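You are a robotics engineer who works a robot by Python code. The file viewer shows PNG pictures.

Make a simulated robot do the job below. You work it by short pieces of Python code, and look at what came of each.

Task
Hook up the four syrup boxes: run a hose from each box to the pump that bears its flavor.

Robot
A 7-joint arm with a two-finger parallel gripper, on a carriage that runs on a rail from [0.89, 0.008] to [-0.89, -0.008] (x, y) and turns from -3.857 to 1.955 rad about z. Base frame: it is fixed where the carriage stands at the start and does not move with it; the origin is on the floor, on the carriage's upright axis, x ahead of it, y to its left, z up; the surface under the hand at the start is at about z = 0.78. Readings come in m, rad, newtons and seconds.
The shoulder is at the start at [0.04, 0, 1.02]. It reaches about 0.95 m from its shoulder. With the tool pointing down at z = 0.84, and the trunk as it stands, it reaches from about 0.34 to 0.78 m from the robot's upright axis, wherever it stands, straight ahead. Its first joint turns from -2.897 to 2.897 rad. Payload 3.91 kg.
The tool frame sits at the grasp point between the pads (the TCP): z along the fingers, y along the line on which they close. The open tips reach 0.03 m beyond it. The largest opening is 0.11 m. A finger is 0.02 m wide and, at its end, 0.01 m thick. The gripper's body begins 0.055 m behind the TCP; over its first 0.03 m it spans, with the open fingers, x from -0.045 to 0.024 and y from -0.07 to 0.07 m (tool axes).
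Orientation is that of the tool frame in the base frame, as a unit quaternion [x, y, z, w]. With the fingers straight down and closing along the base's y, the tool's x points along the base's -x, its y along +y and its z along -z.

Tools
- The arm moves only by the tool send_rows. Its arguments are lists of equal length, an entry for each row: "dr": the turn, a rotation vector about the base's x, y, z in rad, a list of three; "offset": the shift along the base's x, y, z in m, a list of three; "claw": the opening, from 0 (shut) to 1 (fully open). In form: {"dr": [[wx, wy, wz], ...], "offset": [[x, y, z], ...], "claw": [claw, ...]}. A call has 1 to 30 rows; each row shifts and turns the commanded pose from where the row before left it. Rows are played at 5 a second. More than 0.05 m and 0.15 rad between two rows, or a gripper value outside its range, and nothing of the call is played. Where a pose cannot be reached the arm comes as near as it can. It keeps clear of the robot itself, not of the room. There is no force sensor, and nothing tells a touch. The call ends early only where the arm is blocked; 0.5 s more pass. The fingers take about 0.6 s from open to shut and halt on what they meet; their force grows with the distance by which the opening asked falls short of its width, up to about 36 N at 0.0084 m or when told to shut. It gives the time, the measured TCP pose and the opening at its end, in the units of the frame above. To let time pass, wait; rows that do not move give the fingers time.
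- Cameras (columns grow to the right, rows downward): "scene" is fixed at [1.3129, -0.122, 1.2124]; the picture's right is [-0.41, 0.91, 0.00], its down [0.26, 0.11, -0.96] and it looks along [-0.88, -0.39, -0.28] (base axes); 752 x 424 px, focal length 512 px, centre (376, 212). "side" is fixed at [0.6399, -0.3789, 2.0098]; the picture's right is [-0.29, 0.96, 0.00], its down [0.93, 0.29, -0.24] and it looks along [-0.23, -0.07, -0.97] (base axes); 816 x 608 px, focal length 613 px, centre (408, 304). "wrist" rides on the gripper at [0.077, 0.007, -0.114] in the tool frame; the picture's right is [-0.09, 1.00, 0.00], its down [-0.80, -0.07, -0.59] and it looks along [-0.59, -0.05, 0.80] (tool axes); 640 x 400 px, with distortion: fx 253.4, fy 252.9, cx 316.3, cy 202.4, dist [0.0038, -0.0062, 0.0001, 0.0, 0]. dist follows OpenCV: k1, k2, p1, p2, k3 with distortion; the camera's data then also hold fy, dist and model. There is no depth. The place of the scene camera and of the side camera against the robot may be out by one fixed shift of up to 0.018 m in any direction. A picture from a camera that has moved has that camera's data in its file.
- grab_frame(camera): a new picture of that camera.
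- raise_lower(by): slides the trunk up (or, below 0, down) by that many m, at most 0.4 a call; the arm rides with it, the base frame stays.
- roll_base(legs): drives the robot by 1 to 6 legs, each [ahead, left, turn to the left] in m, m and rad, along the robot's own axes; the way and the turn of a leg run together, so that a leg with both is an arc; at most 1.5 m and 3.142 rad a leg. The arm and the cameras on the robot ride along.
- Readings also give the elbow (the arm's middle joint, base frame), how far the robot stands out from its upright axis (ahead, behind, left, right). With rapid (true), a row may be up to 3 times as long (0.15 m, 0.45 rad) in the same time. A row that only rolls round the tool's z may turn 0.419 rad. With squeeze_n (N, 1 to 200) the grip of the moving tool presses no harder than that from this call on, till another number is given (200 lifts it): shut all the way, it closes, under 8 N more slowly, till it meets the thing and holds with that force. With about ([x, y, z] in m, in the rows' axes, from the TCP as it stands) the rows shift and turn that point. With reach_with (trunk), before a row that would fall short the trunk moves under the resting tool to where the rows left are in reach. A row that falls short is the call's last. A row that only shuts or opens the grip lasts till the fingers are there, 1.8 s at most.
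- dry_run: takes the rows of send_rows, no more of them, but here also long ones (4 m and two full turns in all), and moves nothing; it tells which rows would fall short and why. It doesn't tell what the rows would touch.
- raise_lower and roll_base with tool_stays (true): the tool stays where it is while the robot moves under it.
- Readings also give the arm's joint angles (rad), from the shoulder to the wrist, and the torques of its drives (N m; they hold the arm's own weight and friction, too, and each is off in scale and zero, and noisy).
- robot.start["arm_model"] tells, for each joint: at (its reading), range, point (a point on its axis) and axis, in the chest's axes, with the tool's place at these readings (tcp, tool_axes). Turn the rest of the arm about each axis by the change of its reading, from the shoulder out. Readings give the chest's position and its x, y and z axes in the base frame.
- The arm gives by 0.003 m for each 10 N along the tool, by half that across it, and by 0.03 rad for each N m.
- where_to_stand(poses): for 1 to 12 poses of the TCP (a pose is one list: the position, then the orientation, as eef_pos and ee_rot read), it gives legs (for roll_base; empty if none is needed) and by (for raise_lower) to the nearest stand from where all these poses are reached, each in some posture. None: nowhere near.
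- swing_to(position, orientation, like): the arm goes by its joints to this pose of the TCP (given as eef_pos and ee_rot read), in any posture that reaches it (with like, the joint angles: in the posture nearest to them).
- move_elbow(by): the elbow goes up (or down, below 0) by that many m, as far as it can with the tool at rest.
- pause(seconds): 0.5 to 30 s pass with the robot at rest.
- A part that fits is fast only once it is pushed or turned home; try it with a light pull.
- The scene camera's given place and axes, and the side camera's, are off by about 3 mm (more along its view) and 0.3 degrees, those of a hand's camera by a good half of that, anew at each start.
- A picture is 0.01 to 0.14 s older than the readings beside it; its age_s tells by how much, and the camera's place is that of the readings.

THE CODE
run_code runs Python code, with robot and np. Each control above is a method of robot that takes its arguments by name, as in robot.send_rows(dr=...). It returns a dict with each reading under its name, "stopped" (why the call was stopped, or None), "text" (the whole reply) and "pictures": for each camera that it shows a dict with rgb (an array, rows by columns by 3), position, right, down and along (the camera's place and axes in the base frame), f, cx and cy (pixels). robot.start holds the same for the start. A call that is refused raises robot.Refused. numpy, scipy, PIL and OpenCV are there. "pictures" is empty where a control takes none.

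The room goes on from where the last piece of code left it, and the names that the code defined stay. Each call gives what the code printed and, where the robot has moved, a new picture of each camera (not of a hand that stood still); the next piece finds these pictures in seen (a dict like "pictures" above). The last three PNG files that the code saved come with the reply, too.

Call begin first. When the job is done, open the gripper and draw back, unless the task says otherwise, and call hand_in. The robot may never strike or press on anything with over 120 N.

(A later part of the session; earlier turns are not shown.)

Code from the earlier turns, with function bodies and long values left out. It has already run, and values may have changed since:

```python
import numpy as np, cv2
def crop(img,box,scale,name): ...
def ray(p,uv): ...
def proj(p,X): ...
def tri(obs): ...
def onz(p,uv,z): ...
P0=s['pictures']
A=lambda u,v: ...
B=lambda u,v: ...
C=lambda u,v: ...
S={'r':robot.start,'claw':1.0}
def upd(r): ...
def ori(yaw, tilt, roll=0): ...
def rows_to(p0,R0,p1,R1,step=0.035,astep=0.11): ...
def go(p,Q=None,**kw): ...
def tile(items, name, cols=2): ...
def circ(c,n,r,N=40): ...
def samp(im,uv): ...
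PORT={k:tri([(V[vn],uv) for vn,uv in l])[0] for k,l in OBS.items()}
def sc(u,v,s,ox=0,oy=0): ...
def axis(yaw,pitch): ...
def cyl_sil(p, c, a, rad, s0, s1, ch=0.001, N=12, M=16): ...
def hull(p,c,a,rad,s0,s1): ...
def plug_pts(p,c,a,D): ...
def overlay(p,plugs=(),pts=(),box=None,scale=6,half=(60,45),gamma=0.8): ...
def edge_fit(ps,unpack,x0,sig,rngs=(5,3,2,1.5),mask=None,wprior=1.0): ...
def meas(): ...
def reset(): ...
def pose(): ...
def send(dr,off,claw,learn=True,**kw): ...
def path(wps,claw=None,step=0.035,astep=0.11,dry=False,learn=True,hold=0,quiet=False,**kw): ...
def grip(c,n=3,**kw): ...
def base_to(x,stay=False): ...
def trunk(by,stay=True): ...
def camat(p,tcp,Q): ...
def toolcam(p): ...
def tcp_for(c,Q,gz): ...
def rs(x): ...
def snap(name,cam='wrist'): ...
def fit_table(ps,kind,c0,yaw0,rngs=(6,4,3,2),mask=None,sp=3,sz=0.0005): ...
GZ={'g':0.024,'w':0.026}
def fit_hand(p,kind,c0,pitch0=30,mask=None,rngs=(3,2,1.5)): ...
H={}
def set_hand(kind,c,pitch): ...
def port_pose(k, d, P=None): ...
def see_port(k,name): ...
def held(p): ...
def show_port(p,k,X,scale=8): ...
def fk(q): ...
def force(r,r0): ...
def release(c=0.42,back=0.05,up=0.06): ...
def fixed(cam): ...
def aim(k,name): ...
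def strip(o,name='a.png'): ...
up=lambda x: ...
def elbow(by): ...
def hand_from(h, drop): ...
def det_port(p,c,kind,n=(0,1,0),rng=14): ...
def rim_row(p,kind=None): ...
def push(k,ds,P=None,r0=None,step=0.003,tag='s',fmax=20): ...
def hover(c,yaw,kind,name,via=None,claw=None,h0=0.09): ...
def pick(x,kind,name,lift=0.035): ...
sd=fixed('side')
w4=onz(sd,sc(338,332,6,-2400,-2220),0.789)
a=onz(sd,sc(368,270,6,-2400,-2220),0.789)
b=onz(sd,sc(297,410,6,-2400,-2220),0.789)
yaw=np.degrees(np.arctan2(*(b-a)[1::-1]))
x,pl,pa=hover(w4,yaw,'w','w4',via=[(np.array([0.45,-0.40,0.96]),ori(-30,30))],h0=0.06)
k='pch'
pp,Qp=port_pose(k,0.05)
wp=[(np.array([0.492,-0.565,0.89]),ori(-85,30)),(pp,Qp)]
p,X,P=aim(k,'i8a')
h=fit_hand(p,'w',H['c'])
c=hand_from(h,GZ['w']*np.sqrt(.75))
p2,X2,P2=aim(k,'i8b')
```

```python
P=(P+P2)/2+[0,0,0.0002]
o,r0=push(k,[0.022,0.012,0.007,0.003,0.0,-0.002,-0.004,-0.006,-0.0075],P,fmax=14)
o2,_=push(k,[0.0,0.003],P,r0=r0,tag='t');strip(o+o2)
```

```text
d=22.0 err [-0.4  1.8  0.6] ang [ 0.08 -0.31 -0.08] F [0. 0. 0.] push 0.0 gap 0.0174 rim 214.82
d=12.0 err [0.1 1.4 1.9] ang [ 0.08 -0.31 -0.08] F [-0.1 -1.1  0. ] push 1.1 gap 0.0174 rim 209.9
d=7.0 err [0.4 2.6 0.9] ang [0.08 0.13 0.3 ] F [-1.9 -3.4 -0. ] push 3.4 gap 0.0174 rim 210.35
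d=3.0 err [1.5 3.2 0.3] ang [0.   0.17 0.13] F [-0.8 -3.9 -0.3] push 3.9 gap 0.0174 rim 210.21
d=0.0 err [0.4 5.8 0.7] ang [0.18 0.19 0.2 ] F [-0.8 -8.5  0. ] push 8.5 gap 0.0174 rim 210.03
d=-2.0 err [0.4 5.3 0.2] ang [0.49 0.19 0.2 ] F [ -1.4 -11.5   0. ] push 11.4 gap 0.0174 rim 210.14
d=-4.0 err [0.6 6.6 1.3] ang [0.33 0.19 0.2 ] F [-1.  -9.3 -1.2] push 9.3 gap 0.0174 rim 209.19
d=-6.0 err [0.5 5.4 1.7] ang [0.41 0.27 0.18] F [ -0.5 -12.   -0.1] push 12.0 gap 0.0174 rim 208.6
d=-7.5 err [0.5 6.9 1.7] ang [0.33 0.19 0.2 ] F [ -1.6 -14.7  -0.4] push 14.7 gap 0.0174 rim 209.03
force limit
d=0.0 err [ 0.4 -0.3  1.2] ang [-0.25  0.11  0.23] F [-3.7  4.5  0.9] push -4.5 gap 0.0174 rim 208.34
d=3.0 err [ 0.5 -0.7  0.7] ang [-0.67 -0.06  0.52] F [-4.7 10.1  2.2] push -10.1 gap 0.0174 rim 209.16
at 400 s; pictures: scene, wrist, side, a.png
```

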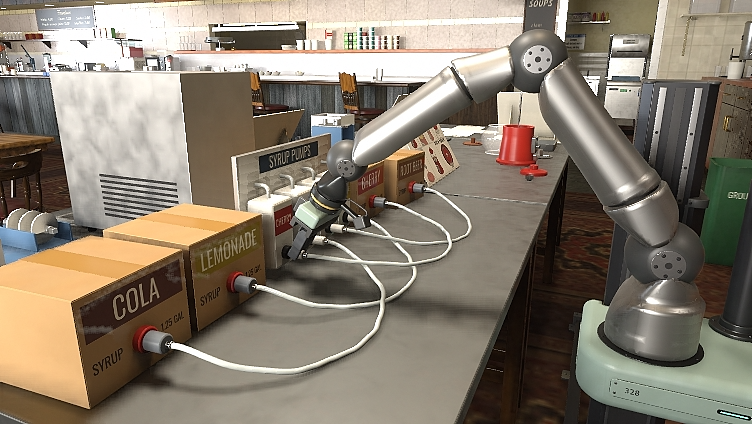

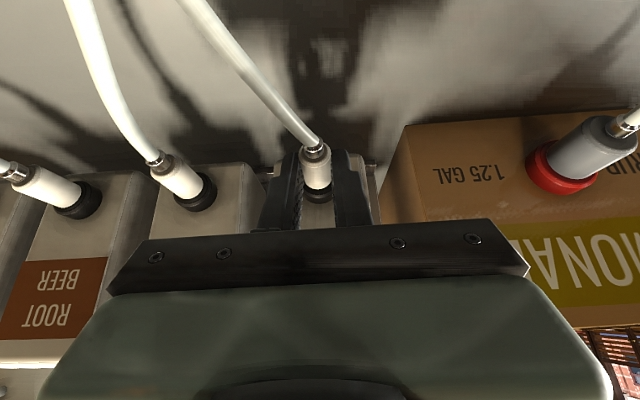

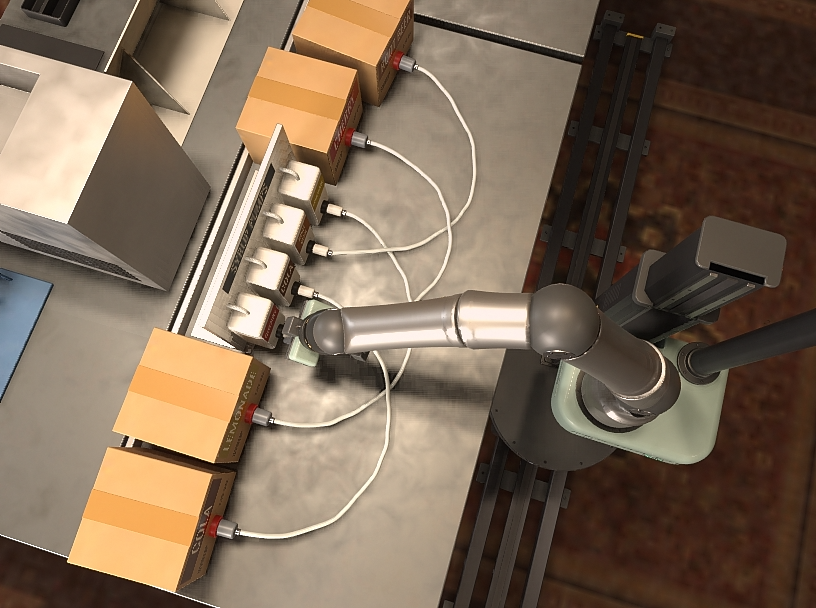

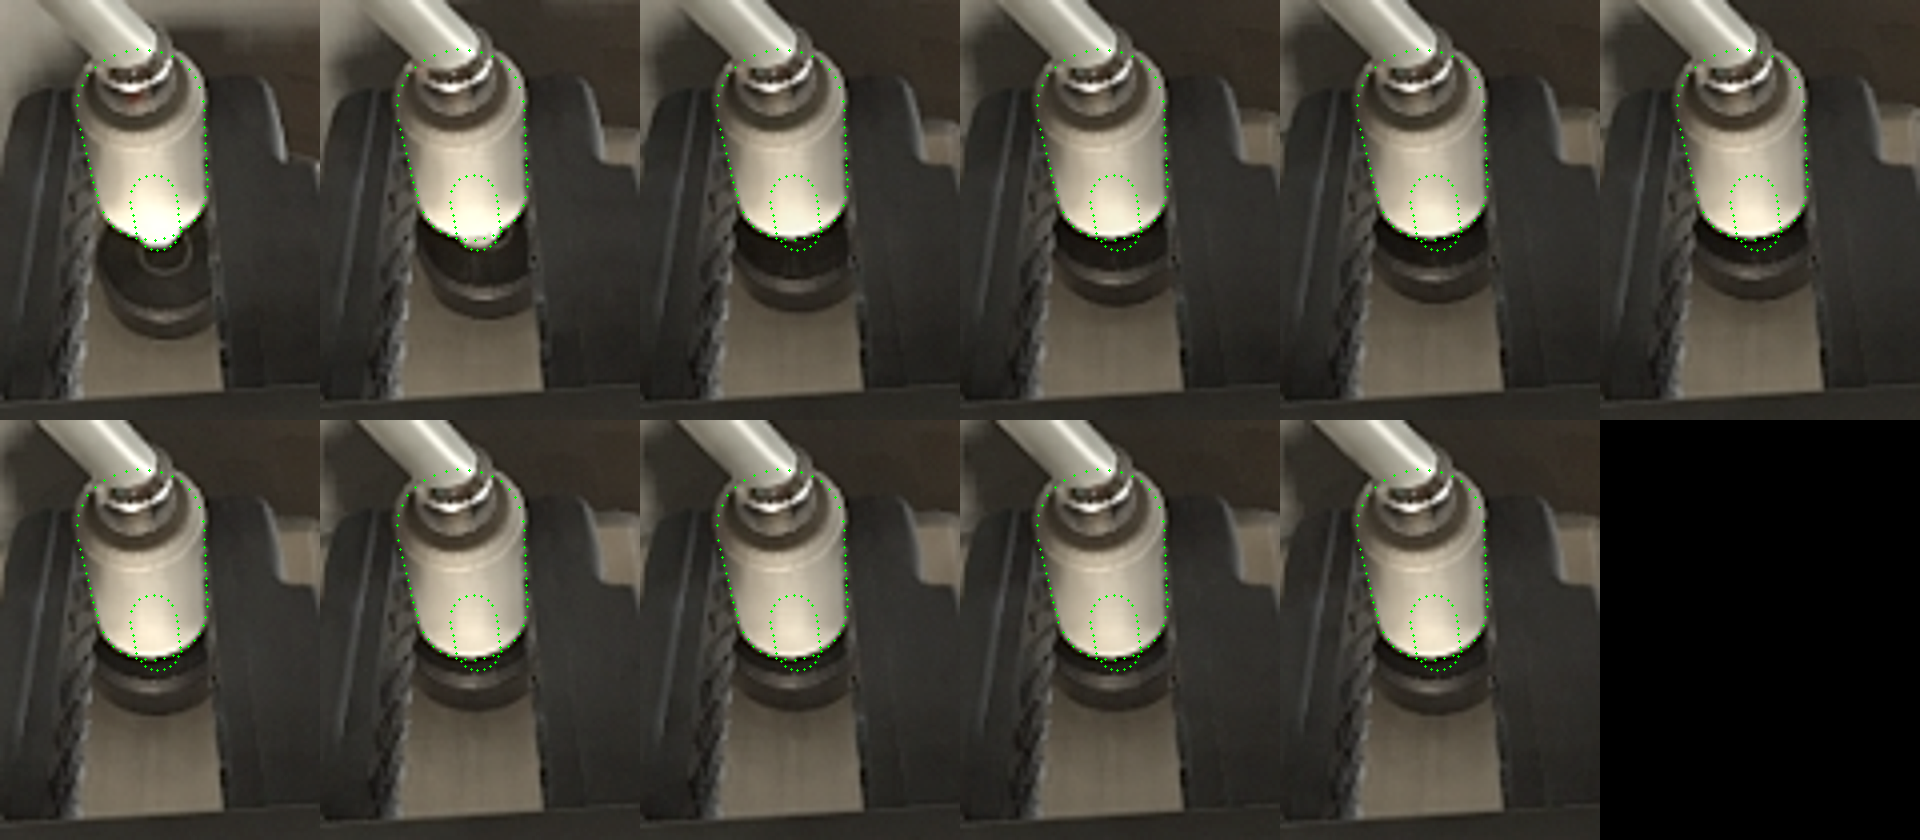

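```python
o,_=push(k,[-0.004,-0.0065,-0.0015],P,r0=r0,tag='t')
release(c=0.33);snap('rel8')
go([0.44,-0.56,1.0],ori(-90,50))
go([0.355,-0.60,1.0],ori(-90,50),claw=1.0);f1=snap('f1')
go([0.58,-0.60,1.0],ori(-90,50));f2=snap('f2')
go([0.74,-0.58,1.0],ori(-90,50));f3=snap('f3')
go([0.20,-0.58,1.0],ori(-90,50));f4=snap('f4')
go([-0.03,-0.54,1.0],ori(-90,50));f5=snap('f5')
tile([overlay(q,pts=[PORT[kk]],half=(30,30),scale=7) for q,kk in((f5,'brb'),(f5,'bch'),(f4,'plem'),(f1,'prb'),(f1,'pcola'),(f2,'pch'),(f3,'blem'),(f3,'bcola'))],'a.png',cols=4)
tile([(q['rgb'],(0,0,640,240),1.5) for q in(f5,f1,f2,f3)],'b.png')
```

```text
d=-4.0 err [0.6 4.5 1.4] ang [0.33 0.19 0.2 ] F [-1.3 -9.3 -0.6] push 9.3 gap 0.0174 rim 209.29
d=-6.5 err [-0.8  4.5  0.6] ang [0.33 0.19 0.2 ] F [ -1.8 -14.2  -2.6] push 14.2 gap 0.0174 rim 208.66
d=-1.5 err [-0.8 -0.4  0.4] ang [0.   0.05 0.32] F [-2.7  1.1  1.7] push -1.1 gap 0.0174 rim 208.62
gap 0.0363 at [0.4892, -0.639, 0.852]
at [ 0.4894 -0.5877  0.9123] err mm [0.1 2.4 0.2] ang [0.   0.05 0.32] gap 0.0363 q [1.515, 0.363, 0.166, 1.747, -0.3, 0.538, 0.401]
at [ 0.4398 -0.5612  1.003 ] err mm [-0.2 -1.2  3. ] ang [ 0.24  0.25 -0.03] gap 0.0363 q [1.494, 0.099, 0.04, 1.969, -0.435, 0.227, 0.494]
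at [ 0.356  -0.5971  1.0001] err mm [1.  2.9 0.1] ang [ 0.09  0.25 -0.03] gap 0.1099 q [1.981, 0.202, 0.37, 1.861, -0.066, 0.222, -0.023]
at [ 0.5794 -0.6002  1.0001] err mm [-0.6 -0.2  0.1] ang [ 0.13  0.29 -0.14] gap 0.1099 q [1.028, 0.288, -0.182, 1.733, -0.712, 0.389, 0.956]
at [ 0.7417 -0.5789  1.0003] err mm [1.7 1.1 0.3] ang [ 0.13  0.29 -0.14] gap 0.1099 q [0.777, 0.457, -0.152, 1.48, -0.798, 0.642, 1.201]
at [ 0.1997 -0.5803  1.0019] err mm [-0.3 -0.3  1.9] ang [-0.01  0.07  0.15] gap 0.1099 q [2.496, 0.286, 0.592, 1.782, 0.496, 0.34, -0.824]
at [-0.0315 -0.5398  1.0008] err mm [-1.5  0.2  0.8] ang [-0.01  0.07  0.15] gap 0.1099 q [2.276, 0.527, -0.195, 1.372, 1.019, 0.864, -1.391]
at 416 s; pictures: scene, wrist, side, a.png, b.png
```

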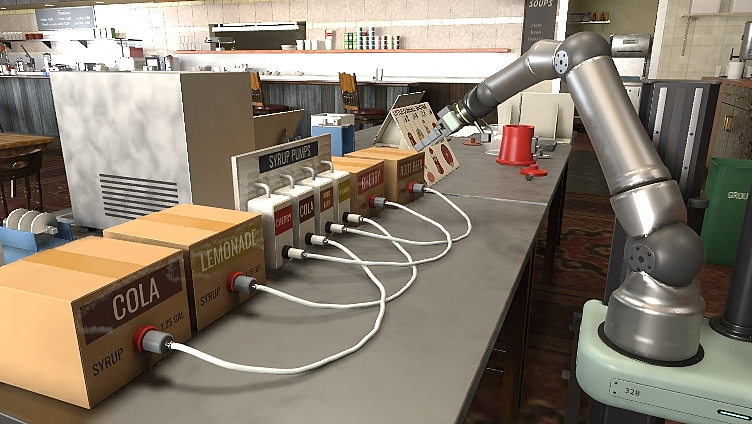

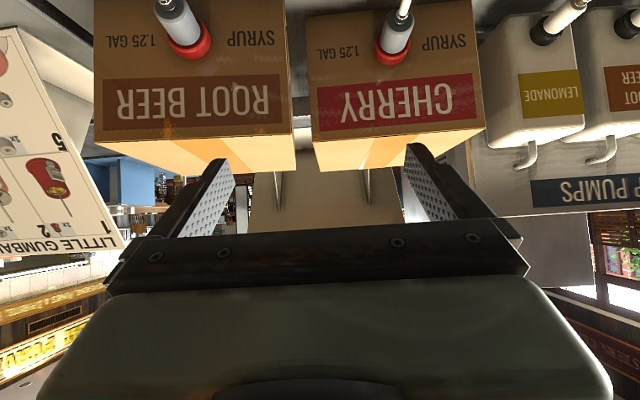

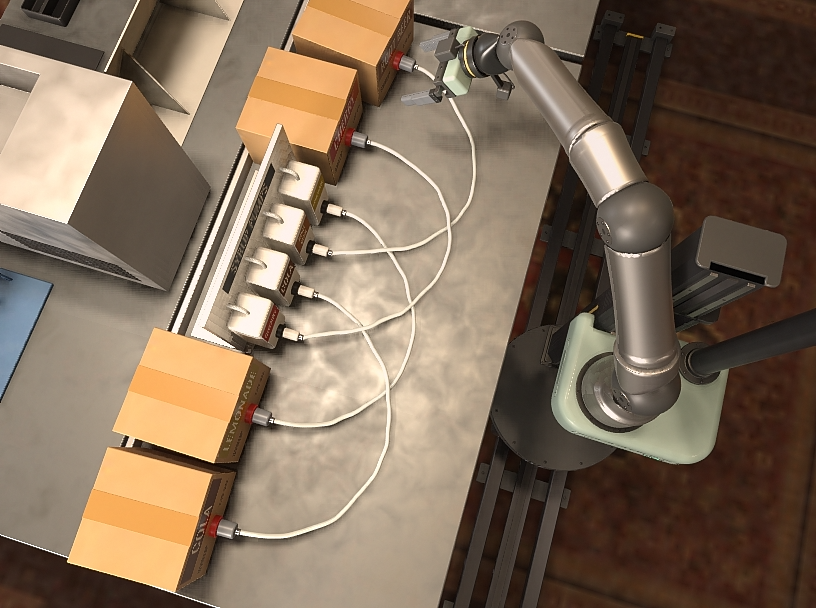

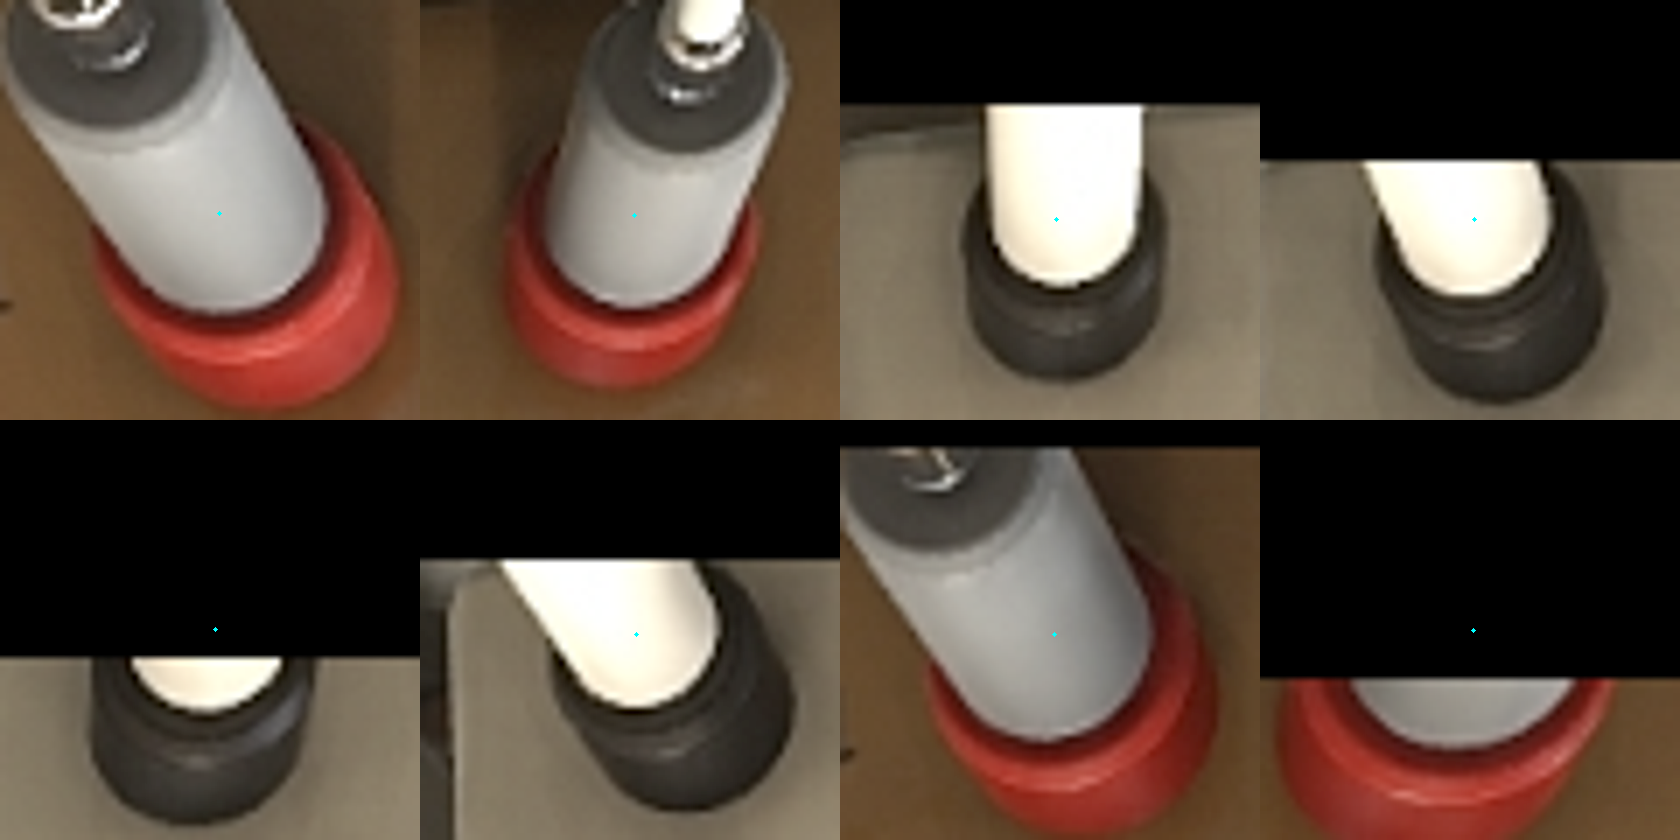

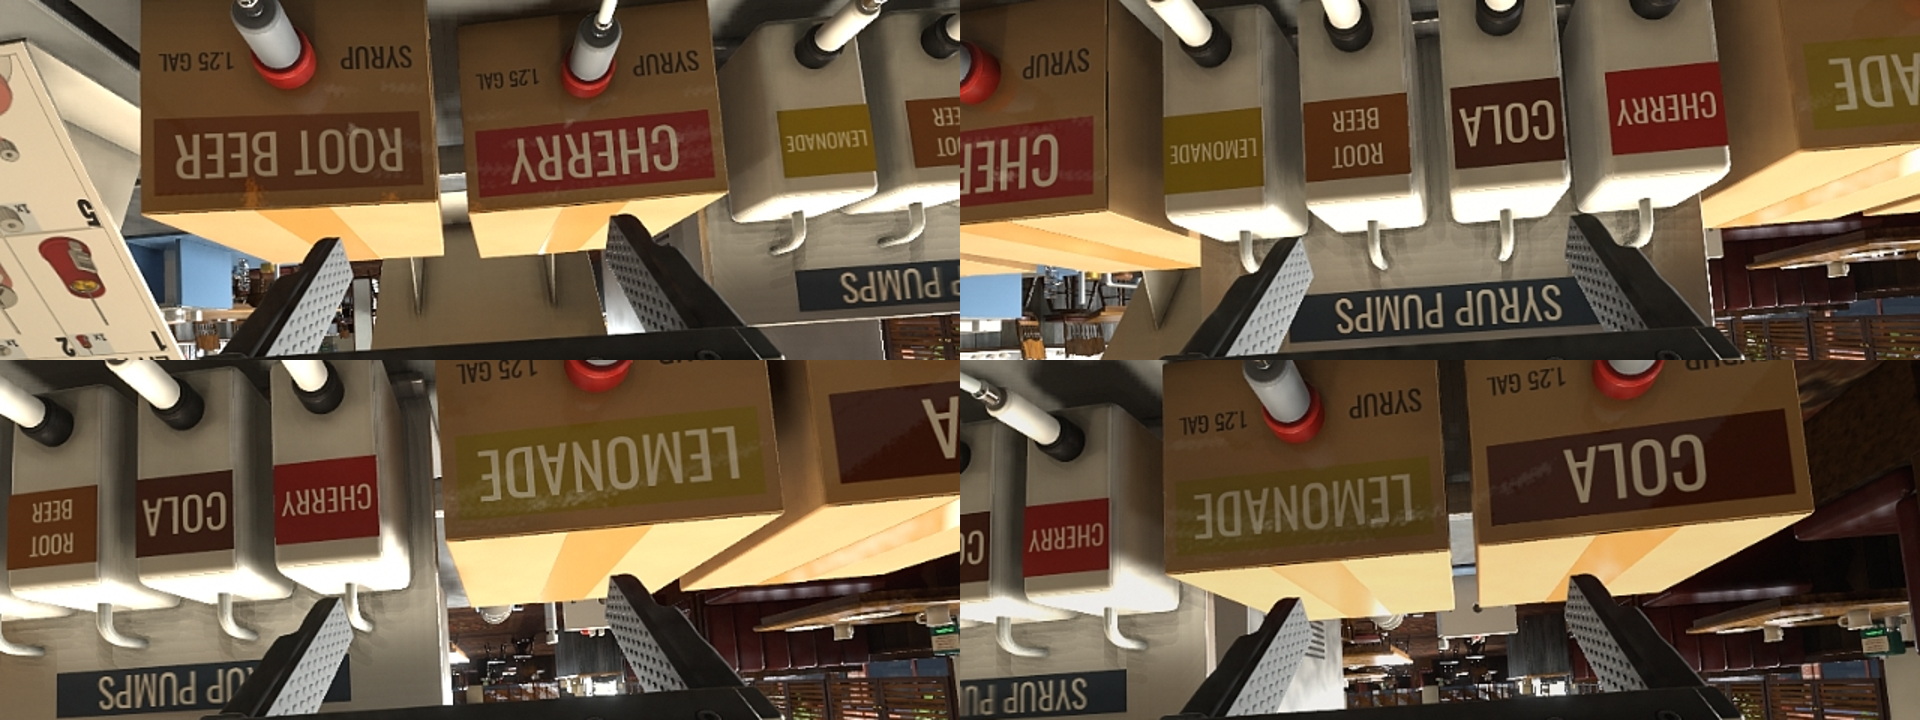

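```python
go([0.12,-0.40,1.18],ori(-100,10),claw=1.0)
base_to(0.0)
upd(robot.pause(seconds=6))
sd=fixed('side');scn=fixed('scene')
tile([(P0['side']['rgb'],(60,0,520,608),2),(sd['rgb'],(60,0,520,608),2)],'a.png')
crop(scn['rgb'],(60,130,520,400),4,'b.png')
print(S['r']['finger_gap'],S['r']['eef_pos'])
```

```text
at [ 0.1182 -0.399   1.1827] err mm [-1.8  1.   2.7] ang [-0.07  0.28  0.04] gap 0.1099 q [1.871, 0.218, -0.44, 1.136, 0.182, 1.655, -0.518]
base [-0.0029, -0.0004, 0.8987] tcp [-0.2371, -0.4023, 1.1807] [1.873, 0.22, -0.44, 1.133, 0.183, 1.656, -0.52]
0.1099 [-0.2381, -0.4033, 1.1813]
at 427 s; pictures: scene, wrist, side, a.png, b.png
```

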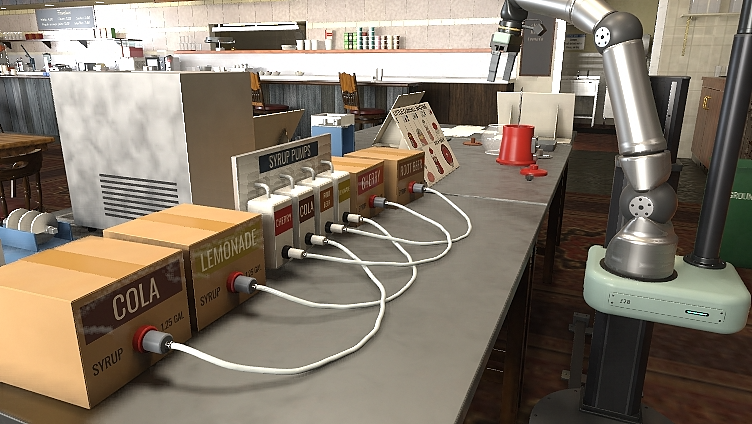

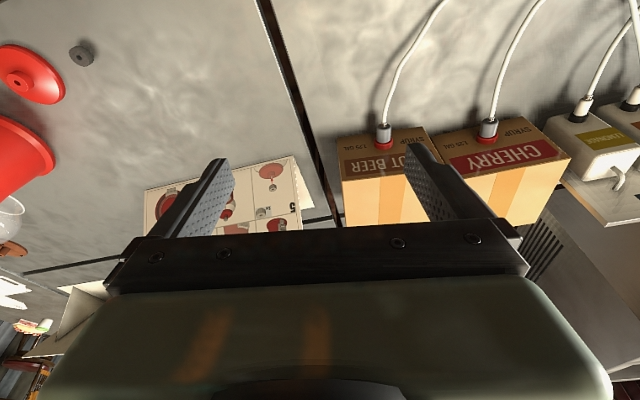

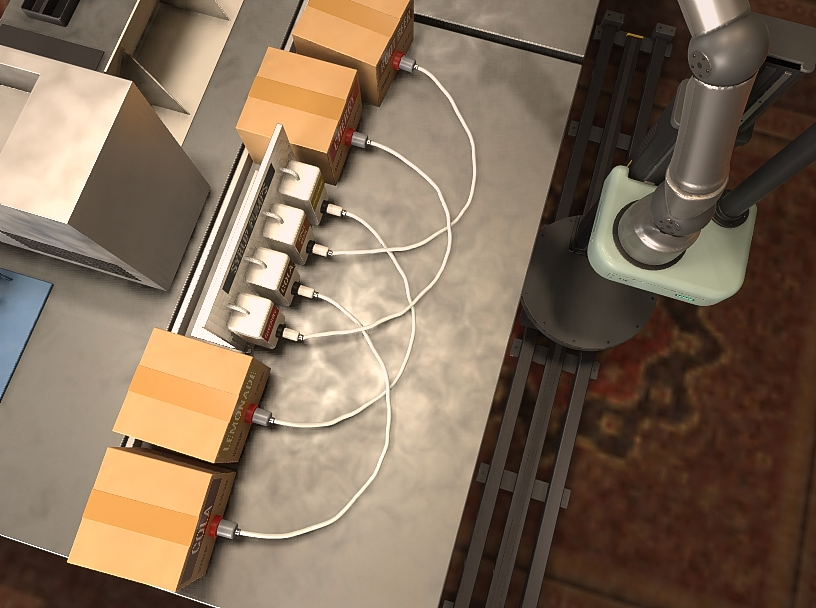

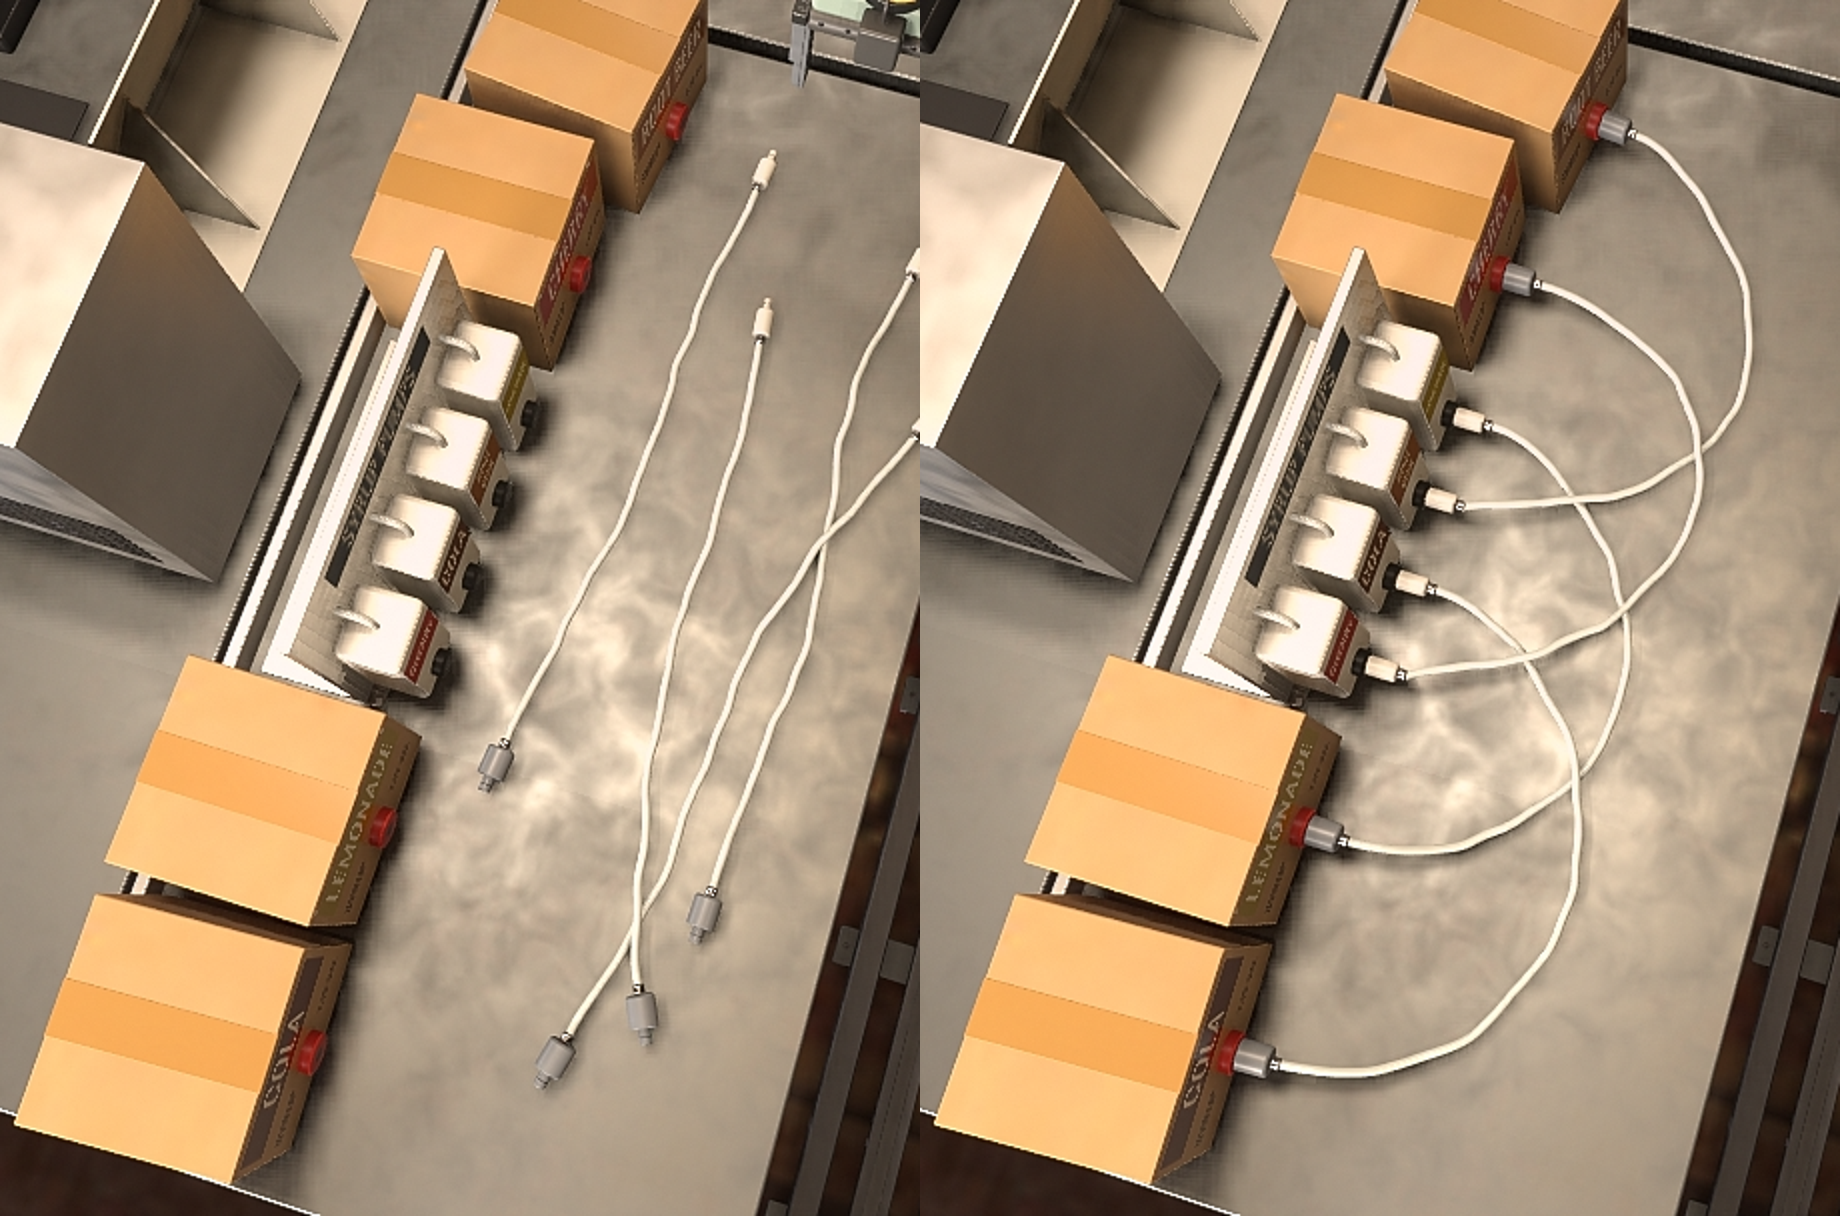

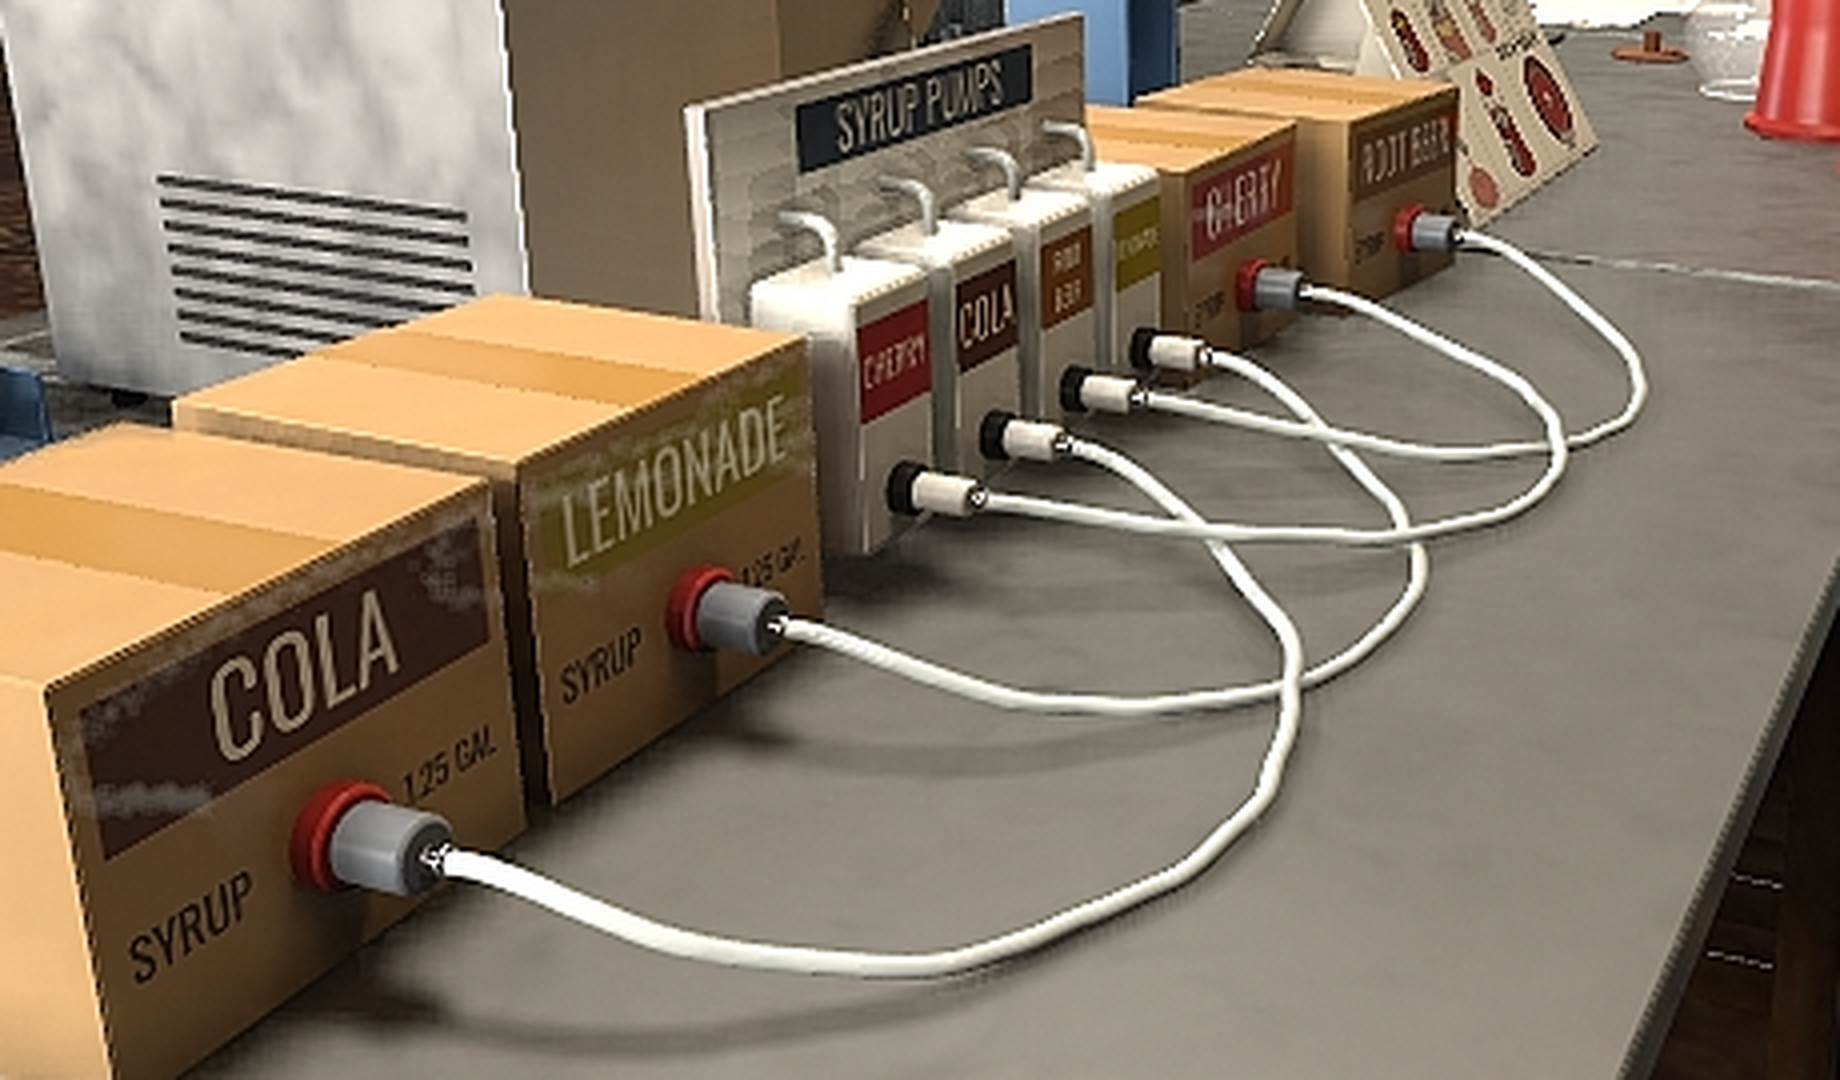

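Request:
hand_in()

```text
Handed in.
```

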